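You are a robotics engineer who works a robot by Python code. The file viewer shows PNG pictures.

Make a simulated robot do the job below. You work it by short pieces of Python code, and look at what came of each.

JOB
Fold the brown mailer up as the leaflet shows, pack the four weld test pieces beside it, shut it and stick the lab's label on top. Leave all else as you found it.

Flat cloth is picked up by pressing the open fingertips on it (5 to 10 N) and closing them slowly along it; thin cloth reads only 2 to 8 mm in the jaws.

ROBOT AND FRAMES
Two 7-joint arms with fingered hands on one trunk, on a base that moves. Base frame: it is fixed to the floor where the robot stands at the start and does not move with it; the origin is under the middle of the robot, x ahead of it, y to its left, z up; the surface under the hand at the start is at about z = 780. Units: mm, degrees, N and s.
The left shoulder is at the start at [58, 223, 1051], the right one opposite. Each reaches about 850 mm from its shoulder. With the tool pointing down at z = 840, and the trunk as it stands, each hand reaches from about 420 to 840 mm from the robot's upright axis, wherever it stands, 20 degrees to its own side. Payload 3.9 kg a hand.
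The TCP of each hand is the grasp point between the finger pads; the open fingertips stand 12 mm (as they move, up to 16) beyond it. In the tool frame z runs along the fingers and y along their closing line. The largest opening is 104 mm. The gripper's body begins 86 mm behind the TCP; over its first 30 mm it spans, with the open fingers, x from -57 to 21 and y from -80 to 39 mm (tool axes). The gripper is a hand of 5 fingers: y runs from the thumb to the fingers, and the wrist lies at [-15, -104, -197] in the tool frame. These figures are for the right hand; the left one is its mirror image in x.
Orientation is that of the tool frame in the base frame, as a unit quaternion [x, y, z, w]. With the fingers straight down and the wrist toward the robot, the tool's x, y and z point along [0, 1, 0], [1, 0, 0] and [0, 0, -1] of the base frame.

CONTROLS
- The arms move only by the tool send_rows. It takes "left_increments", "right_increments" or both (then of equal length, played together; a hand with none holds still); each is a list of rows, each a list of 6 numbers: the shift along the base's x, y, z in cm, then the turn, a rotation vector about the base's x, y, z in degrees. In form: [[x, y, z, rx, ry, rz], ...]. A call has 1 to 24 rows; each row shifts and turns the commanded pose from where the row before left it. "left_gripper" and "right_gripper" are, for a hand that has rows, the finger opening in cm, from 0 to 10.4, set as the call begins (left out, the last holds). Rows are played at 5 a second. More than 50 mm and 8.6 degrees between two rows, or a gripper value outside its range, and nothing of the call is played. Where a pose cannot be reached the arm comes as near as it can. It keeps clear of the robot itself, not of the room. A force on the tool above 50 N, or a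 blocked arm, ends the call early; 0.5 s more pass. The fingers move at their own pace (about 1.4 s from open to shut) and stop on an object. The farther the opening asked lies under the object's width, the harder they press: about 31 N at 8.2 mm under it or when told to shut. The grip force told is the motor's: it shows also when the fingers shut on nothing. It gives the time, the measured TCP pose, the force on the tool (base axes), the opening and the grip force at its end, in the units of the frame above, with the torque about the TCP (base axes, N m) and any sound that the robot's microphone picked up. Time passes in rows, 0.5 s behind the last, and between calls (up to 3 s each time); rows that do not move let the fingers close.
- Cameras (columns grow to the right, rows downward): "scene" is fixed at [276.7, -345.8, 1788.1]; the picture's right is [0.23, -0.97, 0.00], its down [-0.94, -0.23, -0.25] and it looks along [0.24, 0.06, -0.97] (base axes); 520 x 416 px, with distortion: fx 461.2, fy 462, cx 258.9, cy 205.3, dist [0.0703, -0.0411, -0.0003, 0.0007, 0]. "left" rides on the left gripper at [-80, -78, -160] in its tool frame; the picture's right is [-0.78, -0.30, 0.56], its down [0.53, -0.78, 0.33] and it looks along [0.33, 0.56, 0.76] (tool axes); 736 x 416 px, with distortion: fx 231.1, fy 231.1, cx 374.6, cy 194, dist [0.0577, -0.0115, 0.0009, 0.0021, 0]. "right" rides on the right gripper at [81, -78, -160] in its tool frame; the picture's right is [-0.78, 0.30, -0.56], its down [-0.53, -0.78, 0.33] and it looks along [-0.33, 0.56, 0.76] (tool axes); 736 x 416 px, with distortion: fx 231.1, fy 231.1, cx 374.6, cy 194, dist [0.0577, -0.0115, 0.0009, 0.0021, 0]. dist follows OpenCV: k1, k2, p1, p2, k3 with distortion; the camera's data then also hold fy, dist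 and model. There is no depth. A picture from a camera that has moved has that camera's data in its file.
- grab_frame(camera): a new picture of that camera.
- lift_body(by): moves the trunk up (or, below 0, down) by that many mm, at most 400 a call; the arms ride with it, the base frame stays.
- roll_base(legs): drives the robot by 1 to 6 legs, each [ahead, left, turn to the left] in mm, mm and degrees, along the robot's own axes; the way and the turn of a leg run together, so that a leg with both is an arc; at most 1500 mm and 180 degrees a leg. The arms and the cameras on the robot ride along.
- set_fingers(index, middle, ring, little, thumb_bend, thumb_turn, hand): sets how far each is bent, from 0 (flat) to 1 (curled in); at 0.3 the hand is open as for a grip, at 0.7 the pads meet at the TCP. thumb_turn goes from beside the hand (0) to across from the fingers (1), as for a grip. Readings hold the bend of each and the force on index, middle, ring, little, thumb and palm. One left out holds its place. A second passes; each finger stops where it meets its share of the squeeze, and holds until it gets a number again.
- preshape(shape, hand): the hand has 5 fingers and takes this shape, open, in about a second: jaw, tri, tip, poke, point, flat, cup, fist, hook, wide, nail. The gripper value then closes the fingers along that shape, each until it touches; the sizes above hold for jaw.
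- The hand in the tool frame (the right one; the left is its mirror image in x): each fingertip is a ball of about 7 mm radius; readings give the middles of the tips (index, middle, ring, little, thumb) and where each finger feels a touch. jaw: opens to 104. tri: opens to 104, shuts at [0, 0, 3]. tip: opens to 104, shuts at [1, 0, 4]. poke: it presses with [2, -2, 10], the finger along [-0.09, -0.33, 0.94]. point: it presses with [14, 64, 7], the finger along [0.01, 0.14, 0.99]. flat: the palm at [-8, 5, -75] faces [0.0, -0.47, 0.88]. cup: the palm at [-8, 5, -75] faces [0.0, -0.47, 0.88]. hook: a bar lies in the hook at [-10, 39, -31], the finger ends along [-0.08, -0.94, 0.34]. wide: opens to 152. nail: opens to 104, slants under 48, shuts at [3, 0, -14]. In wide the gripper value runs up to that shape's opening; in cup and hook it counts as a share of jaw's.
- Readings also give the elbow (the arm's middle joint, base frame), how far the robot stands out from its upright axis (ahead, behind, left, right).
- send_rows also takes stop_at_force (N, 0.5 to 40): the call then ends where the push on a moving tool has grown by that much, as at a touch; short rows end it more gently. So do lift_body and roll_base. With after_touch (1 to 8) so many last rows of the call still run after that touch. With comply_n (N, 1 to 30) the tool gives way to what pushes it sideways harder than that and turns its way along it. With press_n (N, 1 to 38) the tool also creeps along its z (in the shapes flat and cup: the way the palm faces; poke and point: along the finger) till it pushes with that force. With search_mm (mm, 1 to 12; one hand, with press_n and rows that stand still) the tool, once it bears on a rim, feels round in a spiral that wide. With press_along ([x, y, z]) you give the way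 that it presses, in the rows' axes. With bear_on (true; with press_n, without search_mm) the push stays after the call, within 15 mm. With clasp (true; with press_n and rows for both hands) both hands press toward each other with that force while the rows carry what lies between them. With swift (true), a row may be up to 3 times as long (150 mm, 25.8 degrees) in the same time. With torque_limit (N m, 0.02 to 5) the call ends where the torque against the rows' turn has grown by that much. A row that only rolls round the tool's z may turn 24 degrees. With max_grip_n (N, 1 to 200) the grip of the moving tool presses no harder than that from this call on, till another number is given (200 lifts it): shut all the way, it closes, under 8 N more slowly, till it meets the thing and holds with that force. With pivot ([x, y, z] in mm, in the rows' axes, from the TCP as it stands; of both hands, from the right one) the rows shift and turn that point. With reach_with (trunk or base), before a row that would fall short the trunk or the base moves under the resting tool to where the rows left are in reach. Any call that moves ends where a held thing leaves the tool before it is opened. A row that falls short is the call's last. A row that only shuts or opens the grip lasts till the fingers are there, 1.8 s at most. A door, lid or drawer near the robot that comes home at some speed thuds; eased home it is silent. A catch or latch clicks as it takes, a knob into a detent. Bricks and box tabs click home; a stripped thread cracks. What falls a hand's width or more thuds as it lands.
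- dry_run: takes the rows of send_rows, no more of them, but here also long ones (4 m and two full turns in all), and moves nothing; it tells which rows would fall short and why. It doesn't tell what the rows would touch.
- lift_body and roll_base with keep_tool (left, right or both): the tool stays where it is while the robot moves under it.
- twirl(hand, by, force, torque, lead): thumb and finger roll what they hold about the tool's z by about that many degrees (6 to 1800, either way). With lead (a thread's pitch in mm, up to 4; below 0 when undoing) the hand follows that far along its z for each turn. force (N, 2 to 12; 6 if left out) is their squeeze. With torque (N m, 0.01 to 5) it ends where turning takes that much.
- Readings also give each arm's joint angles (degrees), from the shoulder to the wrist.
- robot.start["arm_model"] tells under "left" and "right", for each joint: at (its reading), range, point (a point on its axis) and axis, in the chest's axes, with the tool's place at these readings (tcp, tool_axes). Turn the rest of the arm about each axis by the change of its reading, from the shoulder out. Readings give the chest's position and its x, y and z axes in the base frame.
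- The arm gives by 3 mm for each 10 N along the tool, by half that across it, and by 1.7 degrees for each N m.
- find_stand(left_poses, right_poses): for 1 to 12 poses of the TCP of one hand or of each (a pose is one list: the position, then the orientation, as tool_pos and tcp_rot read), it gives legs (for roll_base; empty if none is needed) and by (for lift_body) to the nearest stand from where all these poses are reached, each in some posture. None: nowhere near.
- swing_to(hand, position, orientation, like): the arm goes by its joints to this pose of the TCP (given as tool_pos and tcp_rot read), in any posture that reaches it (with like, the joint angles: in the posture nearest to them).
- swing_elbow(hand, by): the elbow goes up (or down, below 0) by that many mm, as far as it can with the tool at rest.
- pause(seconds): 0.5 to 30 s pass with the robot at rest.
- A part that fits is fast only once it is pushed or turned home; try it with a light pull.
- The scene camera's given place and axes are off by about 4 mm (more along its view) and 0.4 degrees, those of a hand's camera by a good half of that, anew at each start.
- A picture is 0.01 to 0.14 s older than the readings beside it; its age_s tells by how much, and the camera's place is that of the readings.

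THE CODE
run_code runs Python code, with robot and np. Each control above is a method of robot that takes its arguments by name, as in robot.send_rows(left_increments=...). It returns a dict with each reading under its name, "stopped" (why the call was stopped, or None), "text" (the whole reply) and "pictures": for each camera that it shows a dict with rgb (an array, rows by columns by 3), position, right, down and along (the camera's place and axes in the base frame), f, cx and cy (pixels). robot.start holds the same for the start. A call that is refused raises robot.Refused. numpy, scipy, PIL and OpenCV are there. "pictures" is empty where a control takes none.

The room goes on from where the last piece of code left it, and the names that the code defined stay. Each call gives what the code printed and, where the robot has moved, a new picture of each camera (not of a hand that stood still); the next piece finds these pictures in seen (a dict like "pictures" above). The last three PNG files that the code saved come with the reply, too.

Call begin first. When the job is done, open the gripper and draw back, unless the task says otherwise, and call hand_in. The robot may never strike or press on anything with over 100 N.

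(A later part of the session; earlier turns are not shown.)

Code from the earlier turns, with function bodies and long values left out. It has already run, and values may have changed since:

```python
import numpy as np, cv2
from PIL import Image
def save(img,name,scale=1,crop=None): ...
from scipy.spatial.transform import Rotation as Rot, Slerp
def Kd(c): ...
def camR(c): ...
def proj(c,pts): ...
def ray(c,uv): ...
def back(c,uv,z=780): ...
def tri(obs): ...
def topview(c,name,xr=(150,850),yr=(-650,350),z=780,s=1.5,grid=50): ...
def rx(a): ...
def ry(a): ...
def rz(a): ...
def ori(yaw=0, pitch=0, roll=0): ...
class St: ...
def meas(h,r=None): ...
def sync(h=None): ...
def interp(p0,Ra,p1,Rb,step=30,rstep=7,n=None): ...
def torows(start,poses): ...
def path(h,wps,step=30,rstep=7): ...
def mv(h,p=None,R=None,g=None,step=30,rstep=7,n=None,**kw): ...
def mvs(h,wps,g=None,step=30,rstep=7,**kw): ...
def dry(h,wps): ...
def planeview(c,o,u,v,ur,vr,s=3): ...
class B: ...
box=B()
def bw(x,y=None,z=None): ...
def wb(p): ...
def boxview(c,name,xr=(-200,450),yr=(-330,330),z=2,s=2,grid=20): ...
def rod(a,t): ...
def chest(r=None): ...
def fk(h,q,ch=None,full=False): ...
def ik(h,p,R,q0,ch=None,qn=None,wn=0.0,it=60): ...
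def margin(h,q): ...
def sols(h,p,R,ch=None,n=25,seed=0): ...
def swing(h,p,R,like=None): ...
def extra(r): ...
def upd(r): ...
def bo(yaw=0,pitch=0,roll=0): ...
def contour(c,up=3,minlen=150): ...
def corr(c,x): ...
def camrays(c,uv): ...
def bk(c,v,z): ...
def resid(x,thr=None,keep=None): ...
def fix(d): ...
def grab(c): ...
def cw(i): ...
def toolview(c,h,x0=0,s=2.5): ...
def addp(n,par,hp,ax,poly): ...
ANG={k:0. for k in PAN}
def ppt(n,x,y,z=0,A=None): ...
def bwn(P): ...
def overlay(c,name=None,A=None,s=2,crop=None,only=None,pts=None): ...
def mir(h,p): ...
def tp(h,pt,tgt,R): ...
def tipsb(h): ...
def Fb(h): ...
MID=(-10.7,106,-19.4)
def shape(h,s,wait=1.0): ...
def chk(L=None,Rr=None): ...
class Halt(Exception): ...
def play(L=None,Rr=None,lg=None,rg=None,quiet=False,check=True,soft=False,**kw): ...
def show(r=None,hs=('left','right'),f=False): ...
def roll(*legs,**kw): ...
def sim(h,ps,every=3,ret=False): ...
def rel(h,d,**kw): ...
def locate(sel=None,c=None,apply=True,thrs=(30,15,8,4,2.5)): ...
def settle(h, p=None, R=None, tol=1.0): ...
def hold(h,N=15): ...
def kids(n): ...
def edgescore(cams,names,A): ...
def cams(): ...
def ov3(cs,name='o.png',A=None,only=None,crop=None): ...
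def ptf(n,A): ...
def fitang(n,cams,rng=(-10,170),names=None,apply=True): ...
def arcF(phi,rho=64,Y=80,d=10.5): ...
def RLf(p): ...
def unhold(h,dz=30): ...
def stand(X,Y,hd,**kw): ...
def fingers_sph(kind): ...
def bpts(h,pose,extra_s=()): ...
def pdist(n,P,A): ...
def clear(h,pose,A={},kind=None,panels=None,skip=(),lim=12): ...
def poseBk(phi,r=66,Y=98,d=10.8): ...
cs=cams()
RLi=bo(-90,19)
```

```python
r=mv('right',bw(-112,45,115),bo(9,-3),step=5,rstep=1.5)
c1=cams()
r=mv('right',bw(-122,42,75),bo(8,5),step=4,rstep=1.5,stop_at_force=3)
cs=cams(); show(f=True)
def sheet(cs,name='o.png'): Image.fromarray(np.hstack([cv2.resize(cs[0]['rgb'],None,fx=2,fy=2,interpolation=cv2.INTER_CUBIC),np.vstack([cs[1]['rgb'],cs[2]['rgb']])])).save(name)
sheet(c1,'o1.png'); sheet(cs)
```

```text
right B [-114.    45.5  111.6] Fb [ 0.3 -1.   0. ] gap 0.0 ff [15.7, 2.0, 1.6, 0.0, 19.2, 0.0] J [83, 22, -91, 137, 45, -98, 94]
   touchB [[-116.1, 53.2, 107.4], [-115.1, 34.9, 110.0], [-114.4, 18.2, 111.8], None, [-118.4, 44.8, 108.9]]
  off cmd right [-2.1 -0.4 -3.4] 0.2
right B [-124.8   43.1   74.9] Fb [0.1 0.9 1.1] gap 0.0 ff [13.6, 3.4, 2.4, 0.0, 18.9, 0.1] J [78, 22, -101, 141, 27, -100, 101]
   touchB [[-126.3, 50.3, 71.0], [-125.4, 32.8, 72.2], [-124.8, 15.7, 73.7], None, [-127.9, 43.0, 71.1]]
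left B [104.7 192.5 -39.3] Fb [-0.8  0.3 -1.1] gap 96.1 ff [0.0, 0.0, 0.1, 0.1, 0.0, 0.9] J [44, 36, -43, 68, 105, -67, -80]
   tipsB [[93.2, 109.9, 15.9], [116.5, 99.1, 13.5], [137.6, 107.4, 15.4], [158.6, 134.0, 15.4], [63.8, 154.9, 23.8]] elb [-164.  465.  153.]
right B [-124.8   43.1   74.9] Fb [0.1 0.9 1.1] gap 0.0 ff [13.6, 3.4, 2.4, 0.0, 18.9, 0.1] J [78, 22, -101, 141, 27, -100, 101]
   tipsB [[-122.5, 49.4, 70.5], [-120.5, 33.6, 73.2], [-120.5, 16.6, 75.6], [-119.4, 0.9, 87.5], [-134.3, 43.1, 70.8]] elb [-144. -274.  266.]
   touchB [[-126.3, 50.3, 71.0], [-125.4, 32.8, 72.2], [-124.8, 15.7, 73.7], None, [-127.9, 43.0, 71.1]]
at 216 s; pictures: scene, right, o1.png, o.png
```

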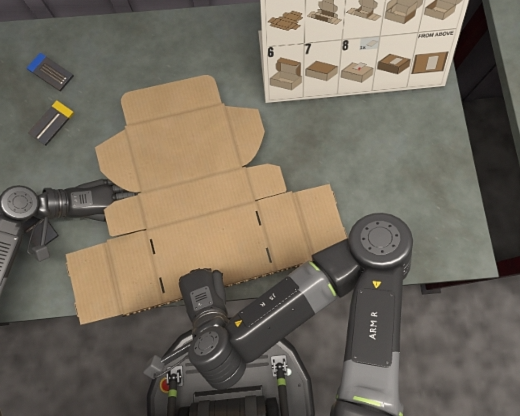

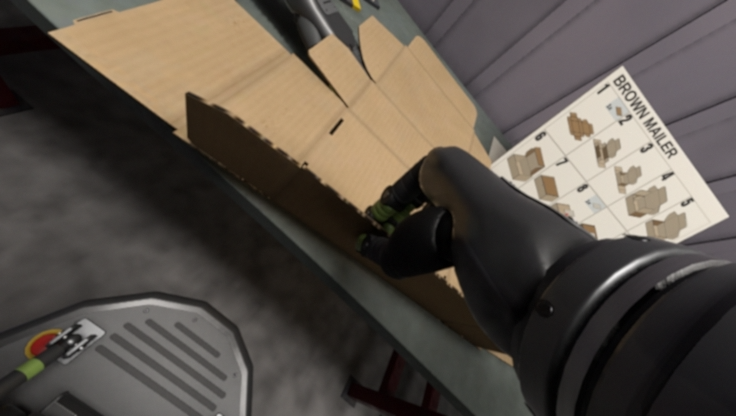

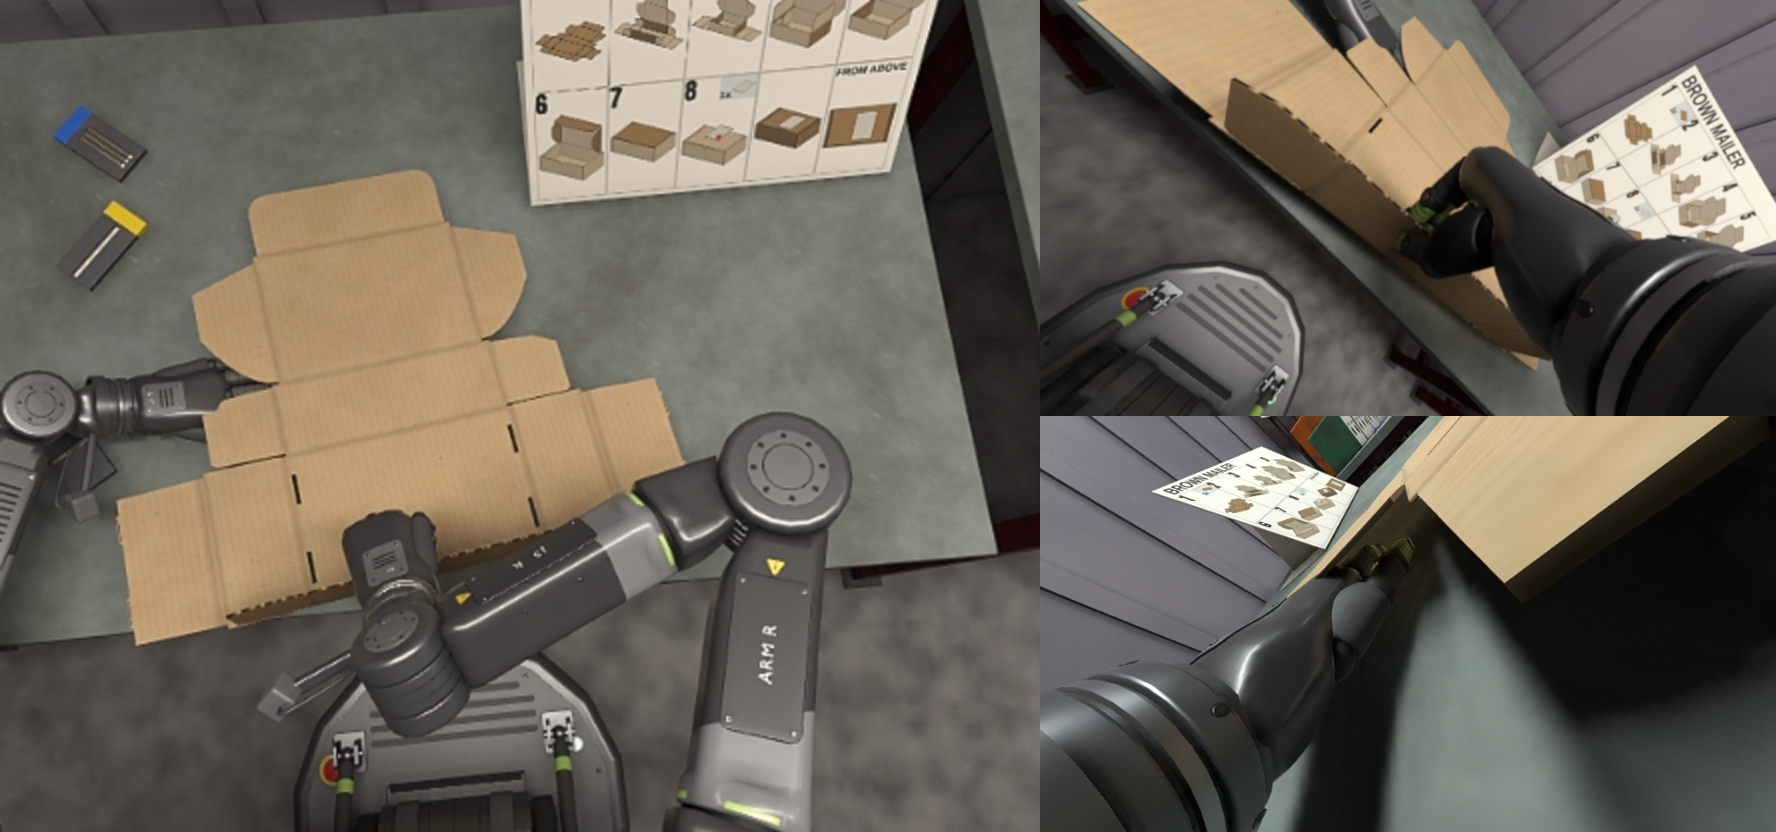

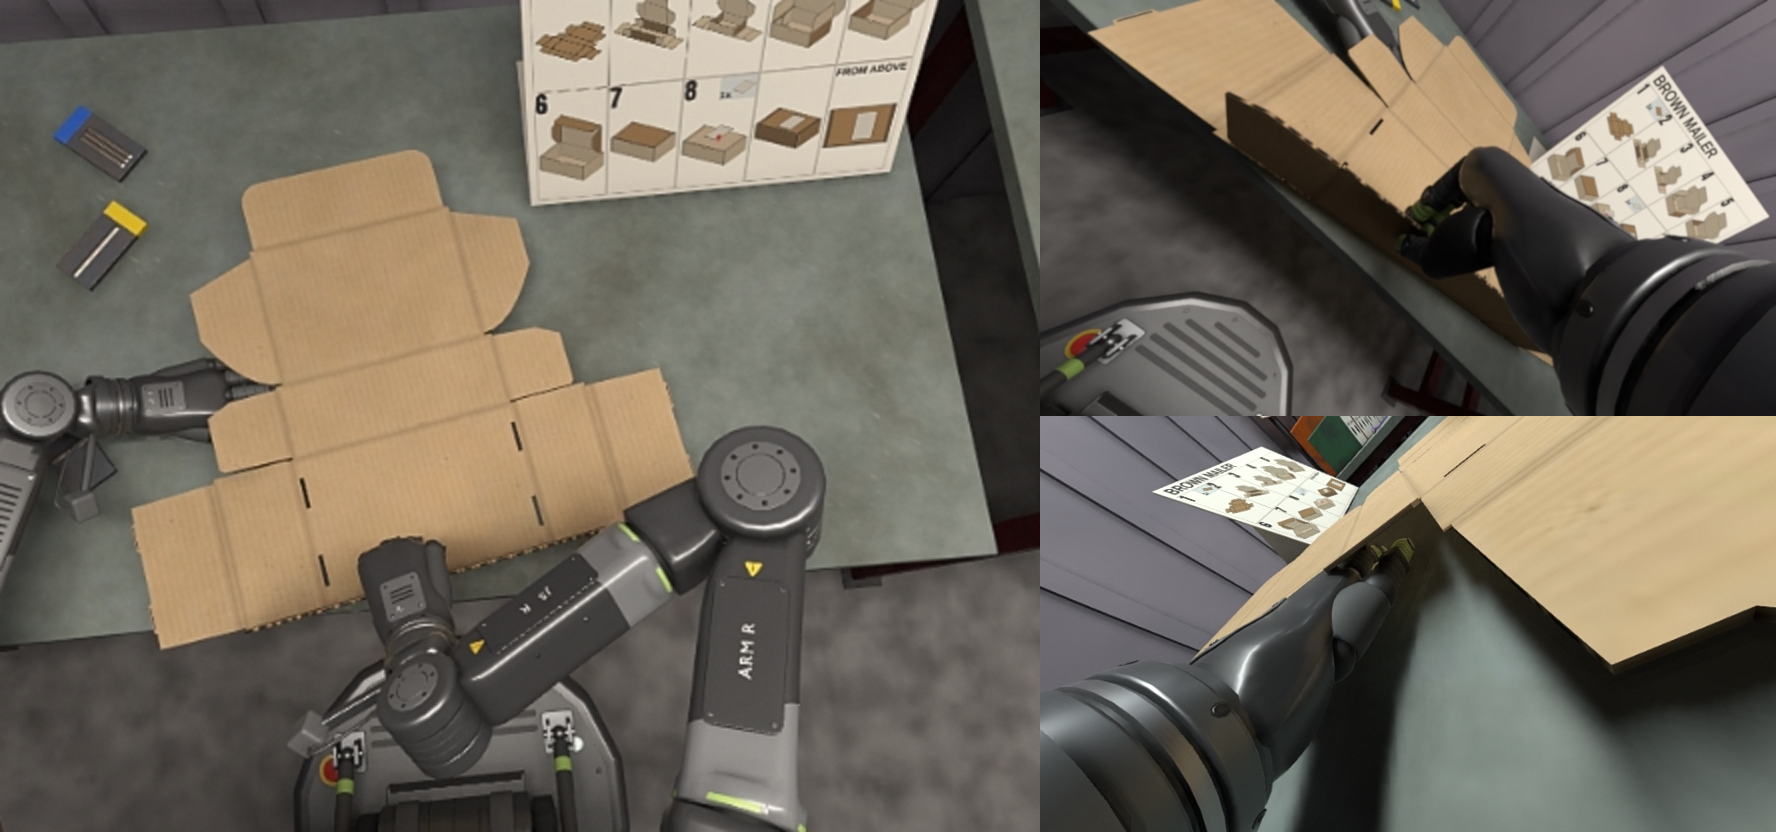

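```python
r=mv('right',bw(-118,42,68),bo(8,3),step=3,stop_at_force=2.5,quiet=True)
r=mv('right',g=60,n=8,max_grip_n=200,soft=True)
r=mvs('right',[(bw(-100,42,115),bo(8,-5)),(bw(-85,40,160),bo(10,-5))],step=10)
cs=cams(); sheet(cs)
```

```text
right B [-120.1   42.9   68.7] Fb [-0.6  0.2  0.4] gap 60.6 ff [0.0, 0.0, 0.1, 0.0, 0.0, 0.0] J [78, 22, -101, 139, 28, -98, 99]
right B [-87.6  41.1 160.4] Fb [ 0.4 -0.2  0.3] gap 60.6 ff [0.1, 0.1, 0.0, 0.1, 0.1, 0.0] J [89, 24, -83, 132, 58, -96, 87]
at 223 s; pictures: scene, right, o.png
```

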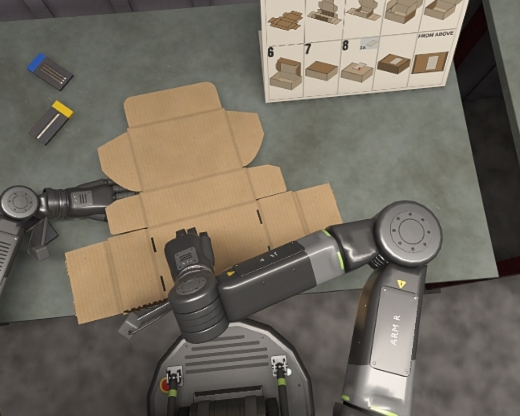

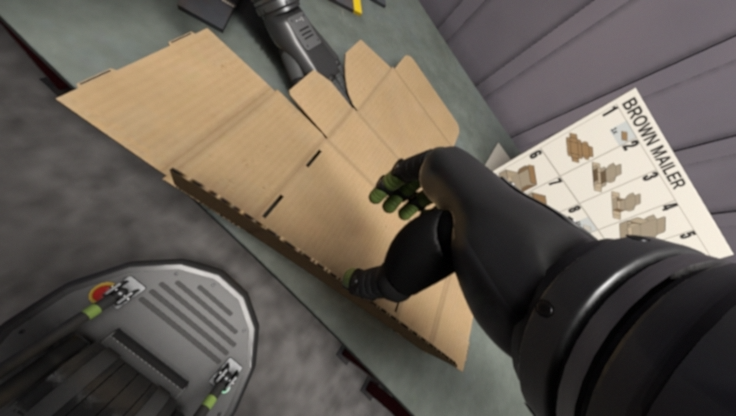

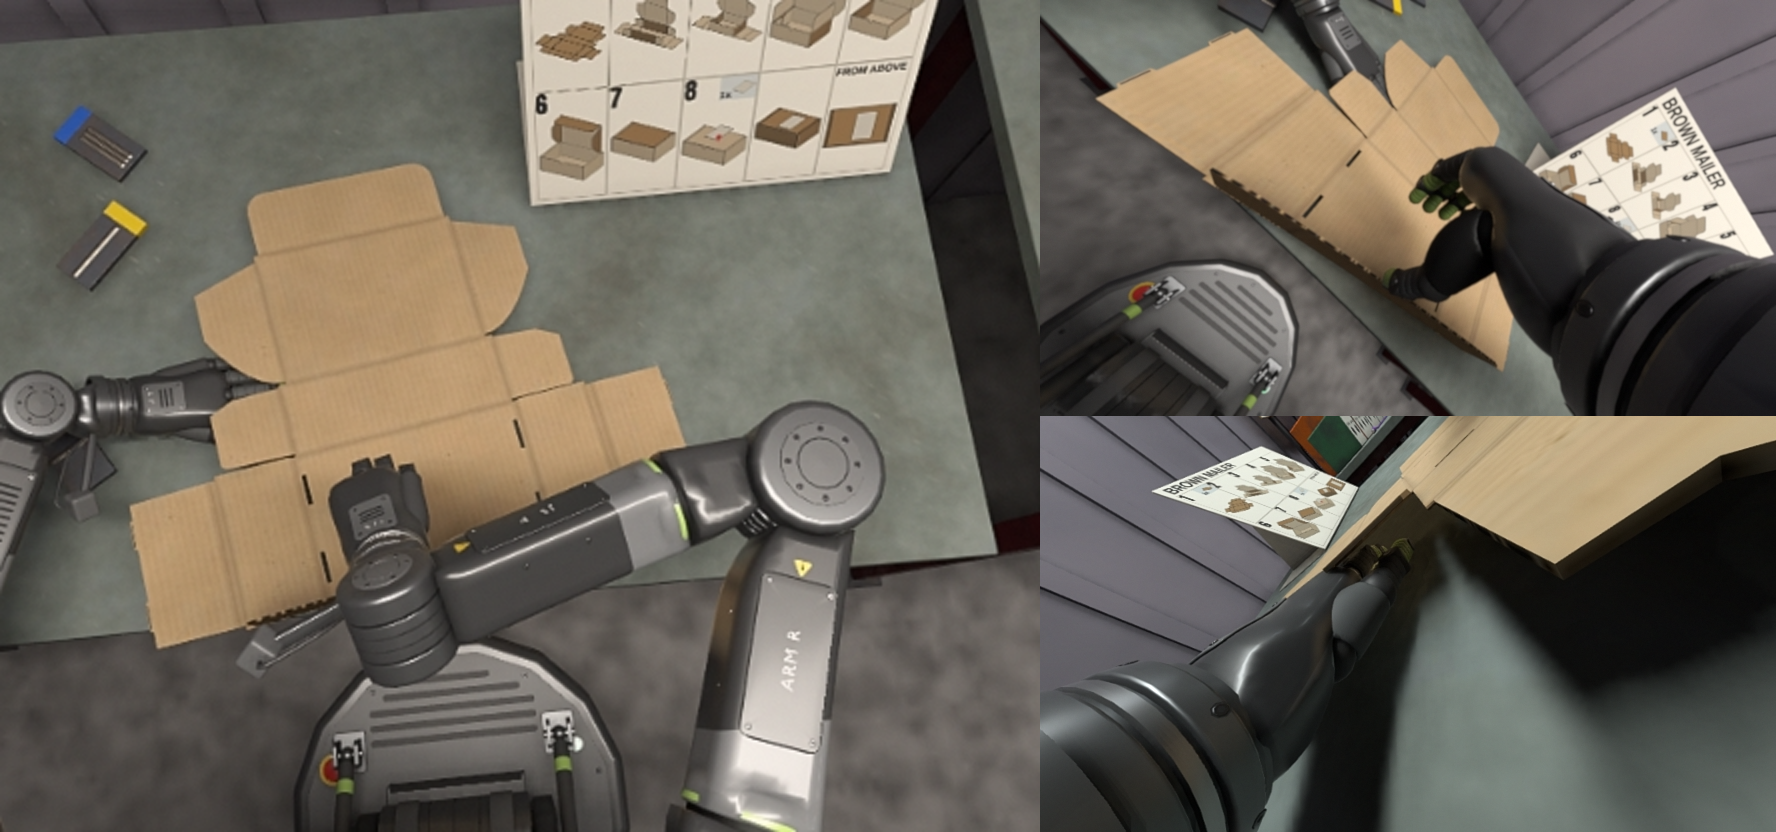

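```python
cen=wb(back(cs[0],[(211.5,250)],805)[0]); print(cen)
mv('right',bw(cen[0]+8,cen[1]+40,120),bo(12,0),g=64,step=15,quiet=True)
mv('right',bw(cen[0]+8,cen[1]+40,60),step=10,quiet=True); settle('right')
r=mv('right',bw(cen[0]+8,cen[1]+40,16),step=3,stop_at_force=14)
r=mv('right',n=6,press_n=20,bear_on=True,soft=True,check=False,press_along=[0,0,-1]); show(f=True)
box.c=bw(cen[0],cen[1],0)*[1,1,0]; box.th+=2
c=locate(lambda x,y:(x>-78)&(x<80))
cs=cams(); fitang('Bk',cs,(0,50),['Bk','lid','tuck','wR','eBR']); ov3(cs)
```

```text
[-41.07477575   6.28764833  25.        ]
right B [-29.5  45.4  20.5] Fb [ 0.2 -2.1  9.2] gap 64.8 ff [1.7, 7.4, 0.0, 0.0, 0.1, 0.0] J [75, 25, -98, 119, 29, -78, 83]
   touchB [[9.2, 62.9, 8.8], [9.8, 43.8, 9.1], None, None, None]
  off cmd right [3.6 0.8 4.5] 0.9
right B [-28.3  45.2  13.9] Fb [-0.  -4.3 17.8] gap 61.8 ff [0.0, 12.5, 0.0, 0.0, 5.3, 0.0] J [74, 25, -98, 118, 28, -77, 83]
   touchB [None, [10.8, 45.0, 2.7], None, None, [-72.5, 40.3, 2.3]]
left B [103.3 193.9 -42. ] Fb [ 0.6  3.9 -8.6] gap 0.0 ff [7.0, 0.0, 0.0, 0.1, 1.8, 0.1] J [44, 36, -43, 67, 105, -67, -81]
   tipsB [[91.9, 108.8, 11.5], [114.0, 98.6, 9.6], [134.3, 108.8, 8.0], [156.6, 134.6, 12.0], [61.6, 154.9, 19.0]] elb [-164.  463.  156.]
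   touchB [[87.9, 128.7, 29.6], None, None, None, [53.6, 149.6, 22.0]]
right B [-28.3  45.2  13.9] Fb [-0.  -4.3 17.8] gap 61.8 ff [0.0, 12.5, 0.0, 0.0, 5.3, 0.0] J [74, 25, -98, 118, 28, -77, 83]
   tipsB [[8.7, 59.0, 10.3], [12.0, 42.1, 10.4], [15.1, 26.0, 15.1], [19.0, 12.2, 26.8], [-68.6, 37.1, 10.9]] elb [-156. -288.  248.]
   touchB [None, [10.8, 45.0, 2.7], None, None, [-72.5, 40.3, 2.3]]
locate [ 397.08 -207.82   28.78] inl 0.84 rms 0.44 shift [ 5.9 -4.7] 0.76
fit Bk [(35, 10461), (30, 10300), (19, 7132)]
at 233 s; pictures: scene, right, o.png
```

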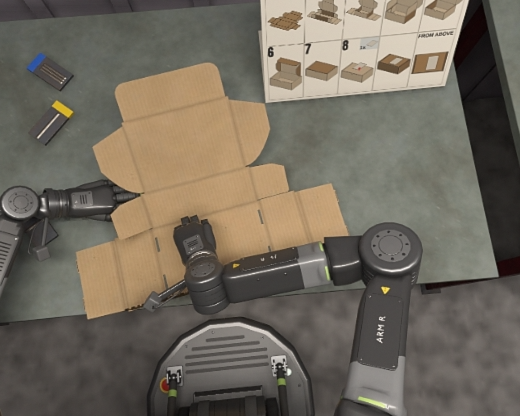

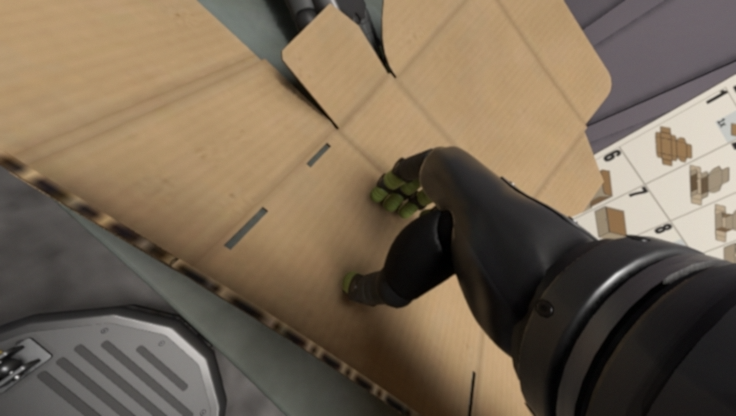

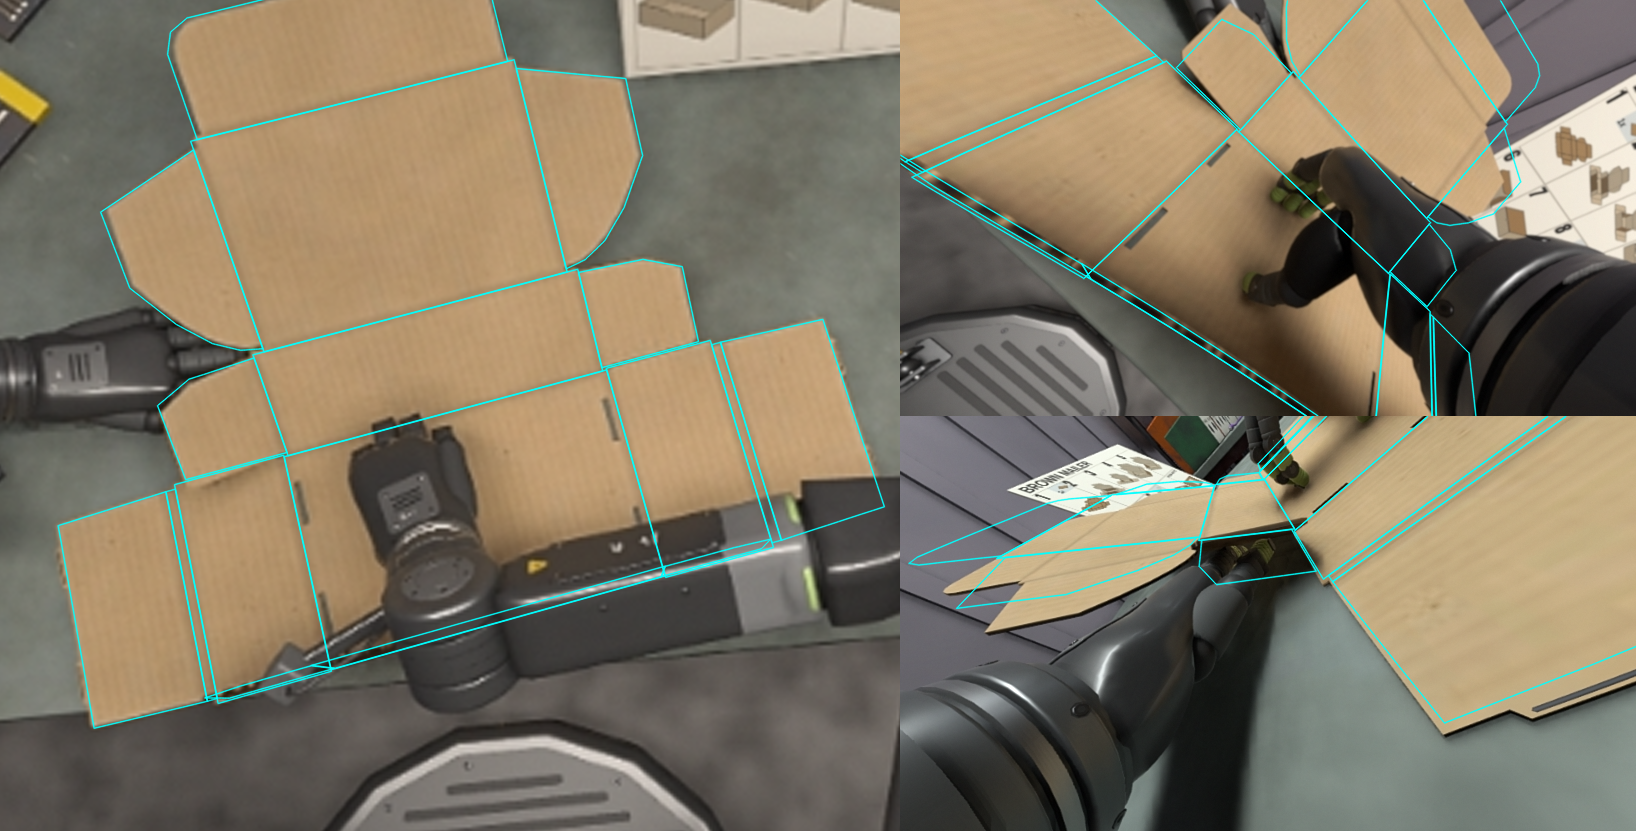

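```python
def run(h,ps,step=12,rstep=5,**kw):
    # play a list of poses; go on after the harmless 'left the tool' stop
    ps=path(h,ps,step,rstep)
    for tries in range(4):
        r=play(L=ps if h=='left' else None,Rr=ps if h=='right' else None,soft=True,**kw)
        if not r['bad']: return r
        if r['stopped'] and 'left the tool' in r['stopped']:
            p,R=meas(h); i=int(np.argmin([np.linalg.norm(q-p)+3*np.degrees(Rot.from_matrix(S@R.T).magnitude()) for q,S in ps])); ps=path(h,ps[min(i+1,len(ps)-1):],step,rstep); continue
        if r['stopped'] and 'as much as was asked' in r['stopped']: return r
        raise Halt('move ended early')
print(tipsb('left'), np.round(wb(poseBk(30)[0])), np.round(wb(meas('left')[0])))
r=run('left',[poseBk(p) for p in np.arange(30,61,3)],step=6,rstep=3); show(hs=('left',),f=True)
r=run('left',[poseBk(p) for p in np.arange(64,89,4)]); show(f=True)
locate(lambda x,y:(x>-78)&(x<80))
cs=cams(); fitang('Bk',cs,(70,110),['Bk','lid','tuck','wR','eBR','wL']); ov3(cs)
```

```text
[[132.  100.8  11.5]
 [153.5  89.5   9.6]
 [174.3  98.8   8. ]
 [197.8 123.4  12. ]
 [103.9 148.2  19. ]] [153. 187. -34.] [147. 185. -42.]
left B [189.8 165.7  10.6] Fb [ 3.6 -0.1 -4.3] gap 96.0 ff [4.7, 0.0, 0.0, 0.0, 0.0, 0.0] J [38, 34, -31, 71, 110, -66, -133]
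   touchB [[103.8, 124.1, 48.0], None, None, None, None]
  off cmd left [ 2.2 -2.9  1.7] 1.1
left B [189.8 165.7  10.6] Fb [ 3.6 -0.1 -4.3] gap 96.0 ff [4.7, 0.0, 0.0, 0.0, 0.0, 0.0] J [38, 34, -31, 71, 110, -66, -133]
   tipsB [[110.6, 110.4, 39.8], [122.1, 94.1, 54.2], [138.3, 96.7, 72.7], [161.8, 115.5, 88.1], [107.6, 161.0, 21.9]] elb [-126.  464.  136.]
   touchB [[103.8, 124.1, 48.0], None, None, None, None]
left B [179.2 156.9  59. ] Fb [ 3.3  0.6 -1.7] gap 0.0 ff [0.1, 3.4, 0.1, 0.0, 0.0, 0.0] J [34, 37, -28, 84, 106, -63, -146]
   touchB [None, [83.8, 110.9, 77.8], None, None, None]
  off cmd left [ 0.8 -3.3  3.3] 0.8
left B [179.2 156.9  59. ] Fb [ 3.3  0.6 -1.7] gap 0.0 ff [0.1, 3.4, 0.1, 0.0, 0.0, 0.0] J [34, 37, -28, 84, 106, -63, -146]
   tipsB [[93.4, 110.6, 51.7], [91.7, 94.2, 71.0], [100.7, 95.8, 93.5], [117.0, 109.8, 117.4], [99.1, 162.9, 38.1]] elb [-138.  483.  132.]
   touchB [None, [83.8, 110.9, 77.8], None, None, None]
right B [ 7.7 45.4 14.9] Fb [-1.6 -0.2 20. ] gap 59.6 ff [4.5, 5.1, 0.0, 0.0, 10.8, 0.0] J [74, 25, -98, 118, 29, -77, 82]
   tipsB [[41.2, 57.7, 11.2], [46.2, 40.4, 12.4], [50.4, 24.6, 15.5], [56.9, 9.6, 27.2], [-32.2, 38.0, 12.6]] elb [-135. -284.  248.]
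   touchB [[44.0, 61.4, 4.5], [44.5, 41.4, 3.7], None, None, [-37.5, 40.9, 4.0]]
locate [ 393.85 -207.8    30.18] inl 0.84 rms 0.45 shift [-2.8  1.6] 1.4
fit Bk [(105, 11369), (85, 7778), (100, 7091)]
at 241 s; pictures: scene, left, o.png
```

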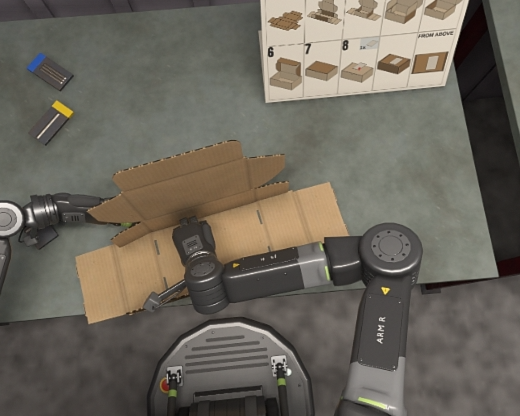

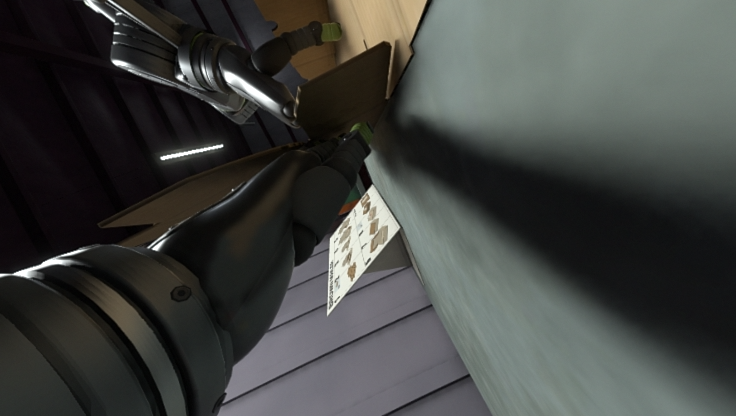

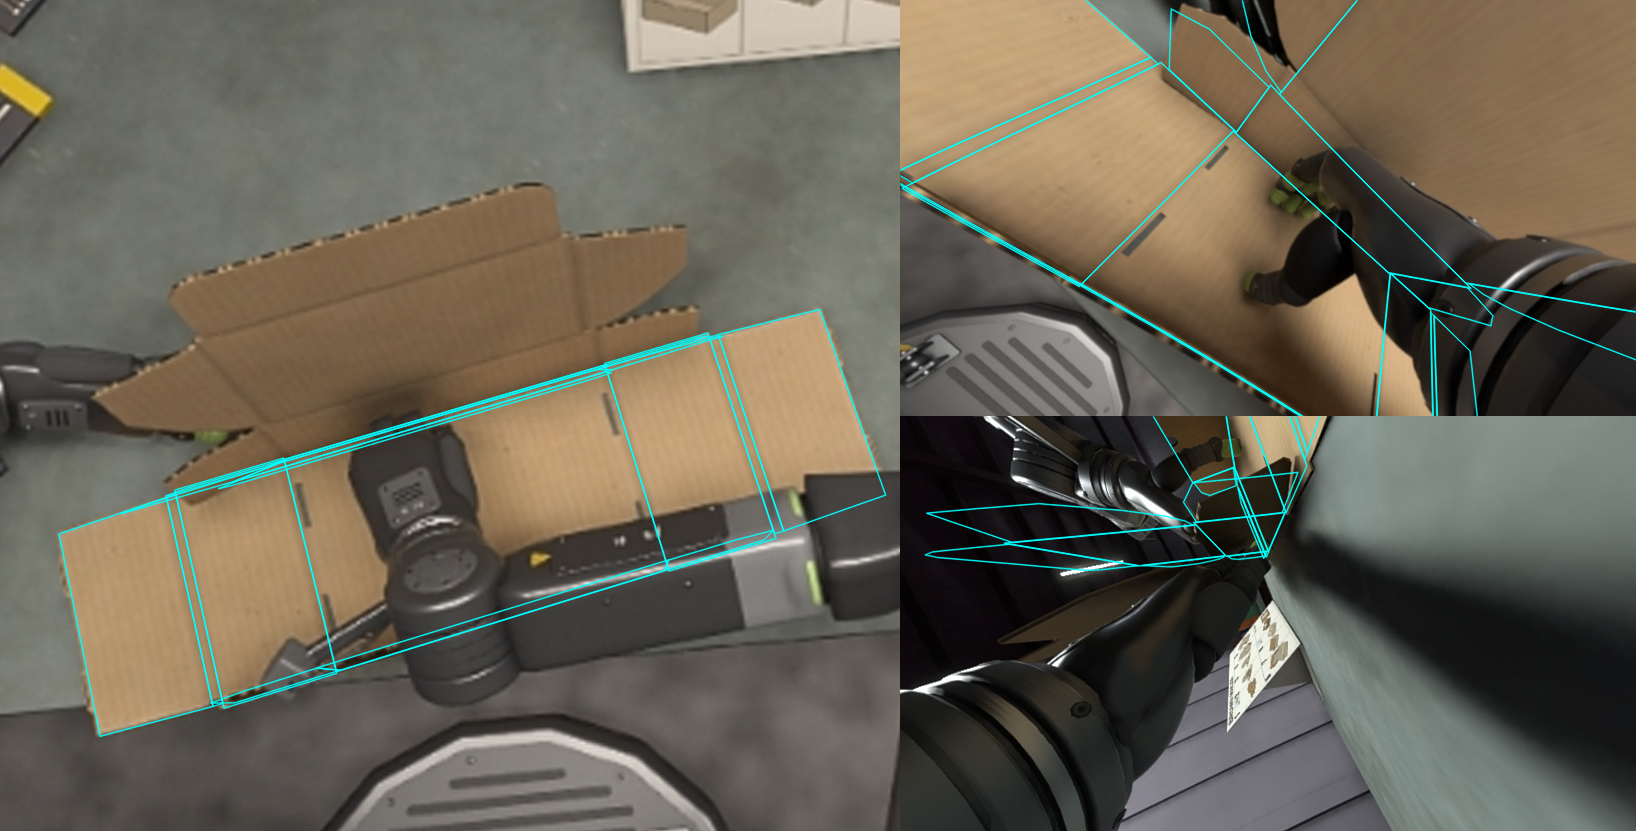

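```python
ANG['Bk']=85
r=run('left',[poseBk(p) for p in np.arange(82,37,-4)],quiet=True)
cs=cams(); fitang('Bk',cs,(30,70),['Bk','lid','tuck','wR','eBR','wL'])
unhold('right',100)
roll([-60,0,0],keep_tool='both')
def jaw_sph(g):
    t=np.clip(g/104,0,1.0); S=[]
    def chain(pts,r,n):
        for a,b in zip(pts[:-1],pts[1:]):
            for u in np.linspace(0,1,4)[1:]: S.append((tuple(np.array(a)*(1-u)+np.array(b)*u),r,n))
    L=lambda a,b:np.array(a)*(1-t)+np.array(b)*t
    for x,dz,dy,n in ((6,0,0,'idx'),(-11,0,2,'mid'),(-28,-4,-3,'ring'),(-43,-16,-10,'lit')):
        chain([(x,30+dy,-78),(x,*(L((26,-32),(60,-38))+[dy,dz*0.7])),(x,*(L((12,-10),(62,-10))+[dy/3,dz])),(x,*(L((7,4),(59,3))+[0,dz]))],7.8,n)
    chain([(10,-22,-90),(5,*L((-36,-52),(-42,-52)))],13,'thm'); chain([(5,*L((-36,-52),(-42,-52))),(0,*L((-15,-15),(-54,-17))),(0,*L((-8,3),(-59,2)))],8.5,'th')
    return S
HB=tp('right',(-11,59,4),(-22,58,10),bo(0,-2))
print(clear('right',HB,{'Bk':127},jaw_sph(104),lim=25,panels=['F','Bk','lid','tuck','wR','wL','eFL']))
mv('right',HB[0]+[0,0,105],HB[1],g=104,step=15,quiet=True); mv('right',HB[0]+[0,0,20],step=10,quiet=True); settle('right'); hold('right',22); show(f=True)
c=locate(lambda x,y:(x>-78)&(x<80)); cs=cams(); ov3(cs)
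```

```text
fit Bk [(46, 12358), (32, 8596), (70, 7468)]
  off cmd right [ -3.   -0.4 -10.8] 0.9
robot [-54.3, -324.8, 18.8] [-446.  124.    0.] None
{'idx-table': 3, 'mid-table': 3, 'ring-table': 7, 'lit-table': 19, 'th-table': 8, 'palm-F': 9, 'kn-F': 9, 'lit-F': 24, 'thm-F': 13}
  | stopped in row 8 (right hand): the force on the tool changed by as much as was asked; the commanded pose now lies on the row's line, as far along as the tool got
STOPPED: stopped in row 8 (right hand): the force on the tool changed by as much as was asked; the 
right B [-80.3  70.5  16.9] Fb [0.1 0.3 0.2] gap 101.6 ff [0.1, 0.3, 0.1, 0.1, 0.0, 0.0] J [74, 20, -99, 121, 30, -88, 94]
right B [-79.1  70.6  13.1] Fb [-6.  -0.7 22.5] gap 101.7 ff [0.0, 22.2, 0.1, 0.0, 0.0, 0.0] J [73, 20, -100, 121, 26, -88, 95]
   touchB [None, [-19.0, 60.7, 2.8], None, None, None]
left B [163.9 181.7 -24.8] Fb [ 0.1 -0.3  0.8] gap 0.0 ff [0.0, 0.0, 0.0, 0.0, 0.1, 0.0] J [44, 30, -34, 58, 106, -64, -111]
   tipsB [[119.4, 110.4, 21.5], [136.7, 95.9, 34.3], [156.8, 103.4, 45.2], [179.3, 125.2, 52.4], [94.6, 158.9, 16.6]] elb [-143.  448.  144.]
right B [-79.1  70.6  13.1] Fb [-6.  -0.7 22.5] gap 101.7 ff [0.0, 22.2, 0.1, 0.0, 0.0, 0.0] J [73, 20, -100, 121, 26, -88, 95]
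   tipsB [[-21.0, 76.4, 11.7], [-21.5, 59.1, 10.6], [-19.6, 42.7, 13.6], [-22.6, 27.3, 33.5], [-137.5, 71.6, 10.4]] elb [-191. -248.  240.]
   touchB [None, [-19.0, 60.7, 2.8], None, None, None]
locate [ 392.24 -210.18   31.21] inl 1.0 rms 0.4 shift [-2.6 -1.3] 1.02
at 261 s; pictures: scene, right, left, o.png
```

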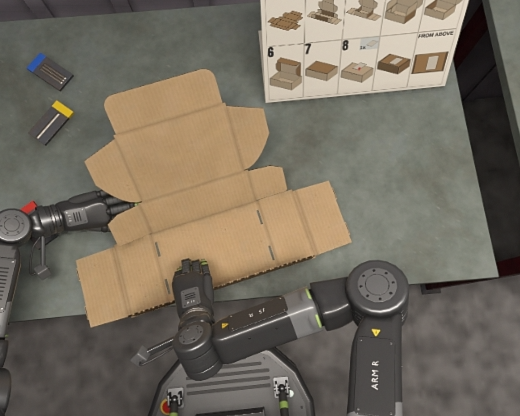

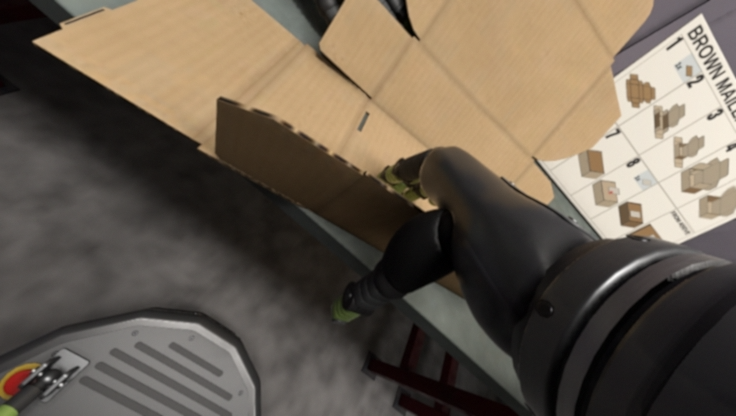

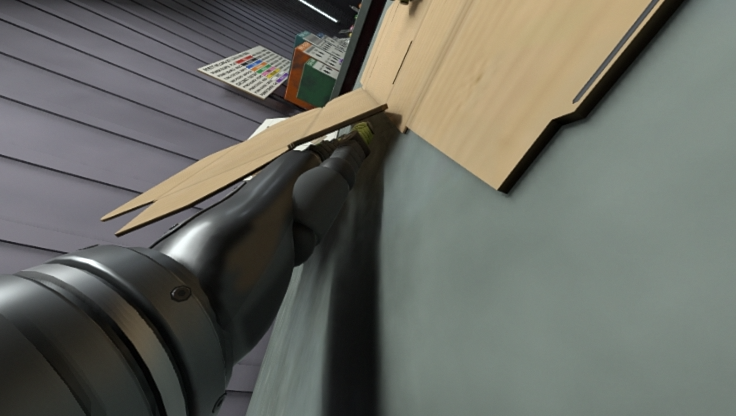

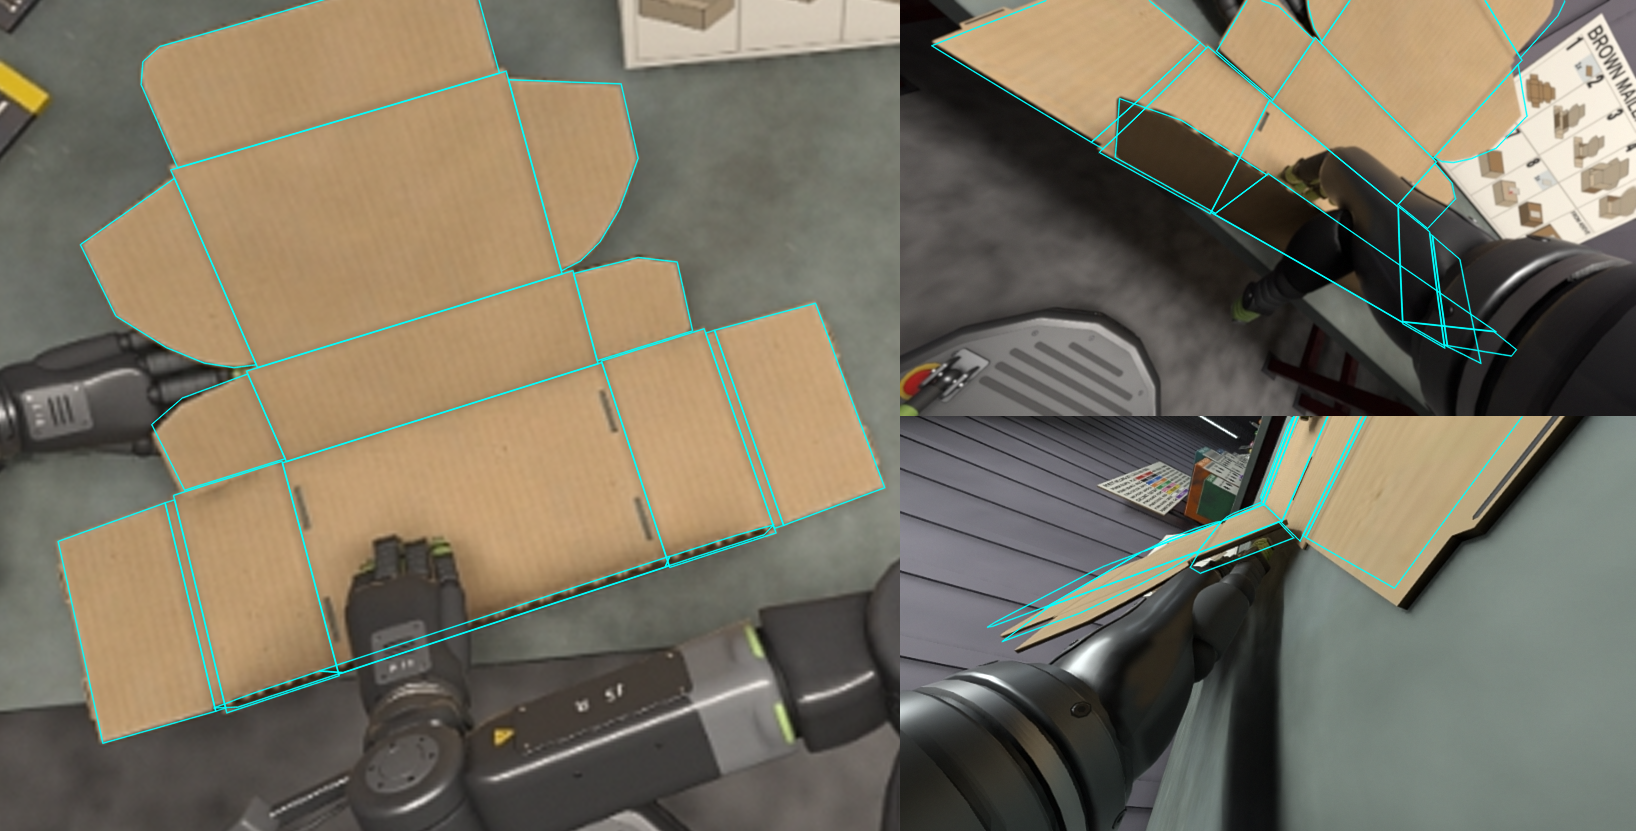

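```python
r=run('left',[poseBk(p,64,90) for p in np.arange(42,101,4)],quiet=True); show(f=True)
locate(lambda x,y:(x>-78)&(x<75))
r=run('left',[poseBk(p,64,90) for p in np.arange(103,123,3)],step=5); show(f=True)
cs=cams(); fitang('Bk',cs,(110,135),['Bk','lid','tuck','wR','eBR','wL']); ov3(cs)
```

```text
left B [169.  152.8  71. ] Fb [ 3.1 -0.9 -1.2] gap 0.0 ff [0.0, 3.5, 0.0, 0.0, 0.0, 0.1] J [38, 34, -28, 80, 102, -61, -153]
   tipsB [[87.4, 108.4, 50.5], [81.3, 90.2, 69.6], [85.9, 92.1, 93.1], [99.7, 105.2, 120.3], [92.3, 160.5, 38.0]] elb [-161.  480.  134.]
   touchB [None, [72.6, 93.7, 65.4], None, None, None]
right B [-76.2  73.8  13.4] Fb [-8.1 -1.5 23. ] gap 102.0 ff [0.0, 22.2, 0.0, 0.1, 0.0, 0.1] J [73, 20, -100, 121, 26, -89, 95]
   tipsB [[-18.1, 78.5, 11.8], [-17.7, 61.6, 10.7], [-17.3, 44.7, 13.7], [-20.6, 29.4, 33.6], [-134.6, 76.0, 10.9]] elb [-193. -242.  240.]
   touchB [None, [-14.6, 62.9, 2.9], None, None, None]
locate [ 392.57 -209.91   31.25] inl 1.0 rms 0.38 shift [0.4 0.1] 0.05
left B [146.  150.5  85.5] Fb [ 8.1 -0.8  3.2] gap 0.0 ff [1.5, 7.0, 0.0, 0.1, 0.0, 0.0] J [31, 36, -25, 90, 100, -54, -158]
   touchB [[64.1, 102.4, 45.0], [54.3, 88.7, 64.8], None, None, None]
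  off cmd left [1.6 1.3 5.4] 1.4
left B [146.  150.5  85.5] Fb [ 8.1 -0.8  3.2] gap 0.0 ff [1.5, 7.0, 0.0, 0.1, 0.0, 0.0] J [31, 36, -25, 90, 100, -54, -158]
   tipsB [[69.2, 104.8, 51.4], [61.9, 86.3, 68.7], [60.0, 90.1, 92.3], [68.4, 105.0, 121.3], [76.8, 158.0, 38.8]] elb [-186.  497.  122.]
   touchB [[64.1, 102.4, 45.0], [54.3, 88.7, 64.8], None, None, None]
right B [-77.1  72.9  16.2] Fb [-9.3 -2.2 21.7] gap 102.0 ff [0.0, 22.3, 0.0, 0.1, 0.0, 0.0] J [73, 20, -100, 122, 26, -89, 95]
   tipsB [[-19.0, 77.5, 14.9], [-17.2, 60.6, 13.2], [-18.2, 43.7, 16.8], [-21.7, 28.4, 36.8], [-135.6, 75.1, 13.4]] elb [-194. -242.  240.]
   touchB [None, [-14.0, 64.1, 6.6], None, None, None]
fit Bk [(113, 8877), (117, 8044), (125, 7799)]
at 267 s; pictures: scene, left, o.png
```

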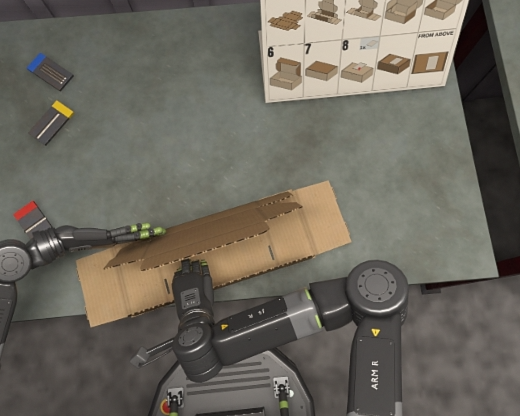

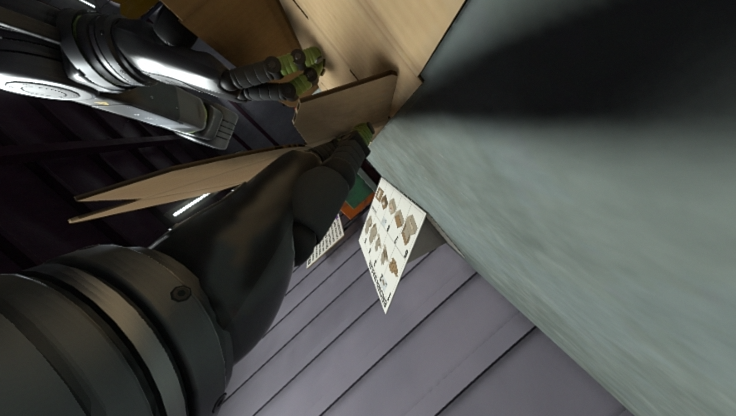

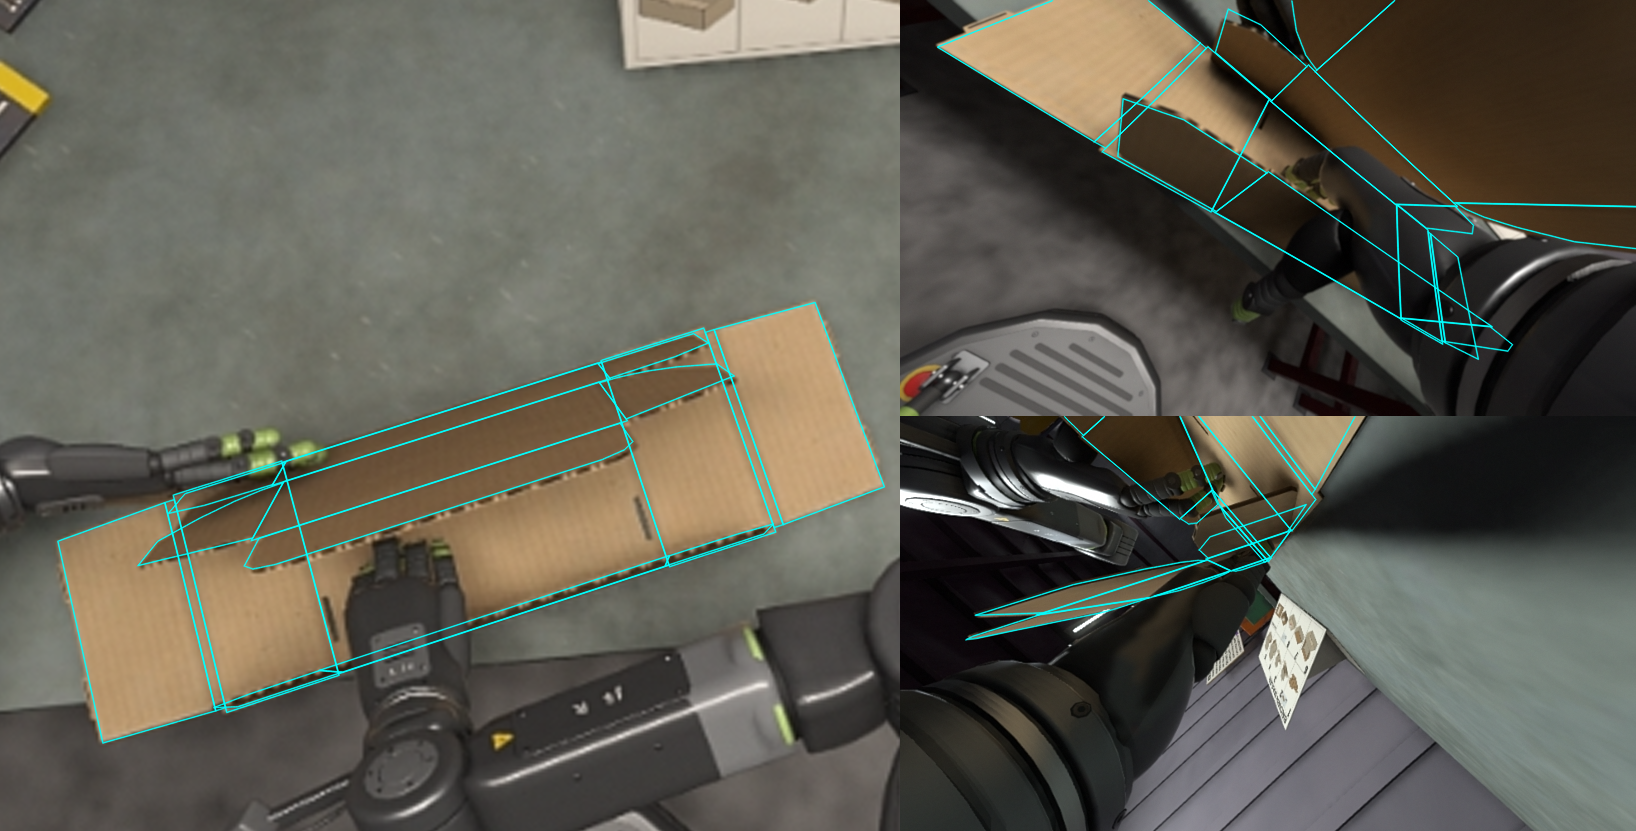

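```python
r=run('left',[poseBk(p,64,90) for p in np.arange(118,61,-4)],quiet=True); upd(robot.pause(seconds=1))
locate(lambda x,y:(x>-78)&(x<75))
cs=cams(); fitang('Bk',cs,(60,95),['Bk','lid','tuck','wR','eBR','wL']); fitang('eBL',cs,(-5,40)); ov3(cs); show(f=True)
```

```text
locate [ 390.63 -210.65   31.81] inl 1.0 rms 0.6 shift [-2.   0.4] 0.55
fit Bk [(71, 11276), (60, 8874), (80, 7879)]
fit eBL [(6, 1556), (-5, 1122)]
left B [190.7 159.9  10.2] Fb [ 0.4 -0.  -1. ] gap 0.0 ff [0.0, 0.0, 0.0, 0.0, 0.0, 0.0] J [45, 28, -31, 57, 109, -69, -139]
   tipsB [[110.2, 107.1, 36.8], [119.8, 90.1, 52.5], [136.7, 93.3, 71.4], [160.2, 110.8, 88.0], [107.4, 158.5, 19.9]] elb [-122.  445.  150.]
right B [-67.7  74.7  13.2] Fb [ 1.6 -0.6 20.9] gap 101.8 ff [0.0, 20.7, 0.0, 0.0, 0.0, 0.0] J [72, 20, -100, 121, 25, -88, 94]
   tipsB [[-9.6, 79.0, 12.2], [-7.8, 62.1, 10.4], [-9.0, 45.3, 14.1], [-12.6, 29.9, 34.0], [-126.1, 77.2, 10.1]] elb [-194. -240.  237.]
   touchB [None, [-5.9, 62.3, 4.2], None, None, None]
at 273 s; pictures: scene, right, left, o.png
```

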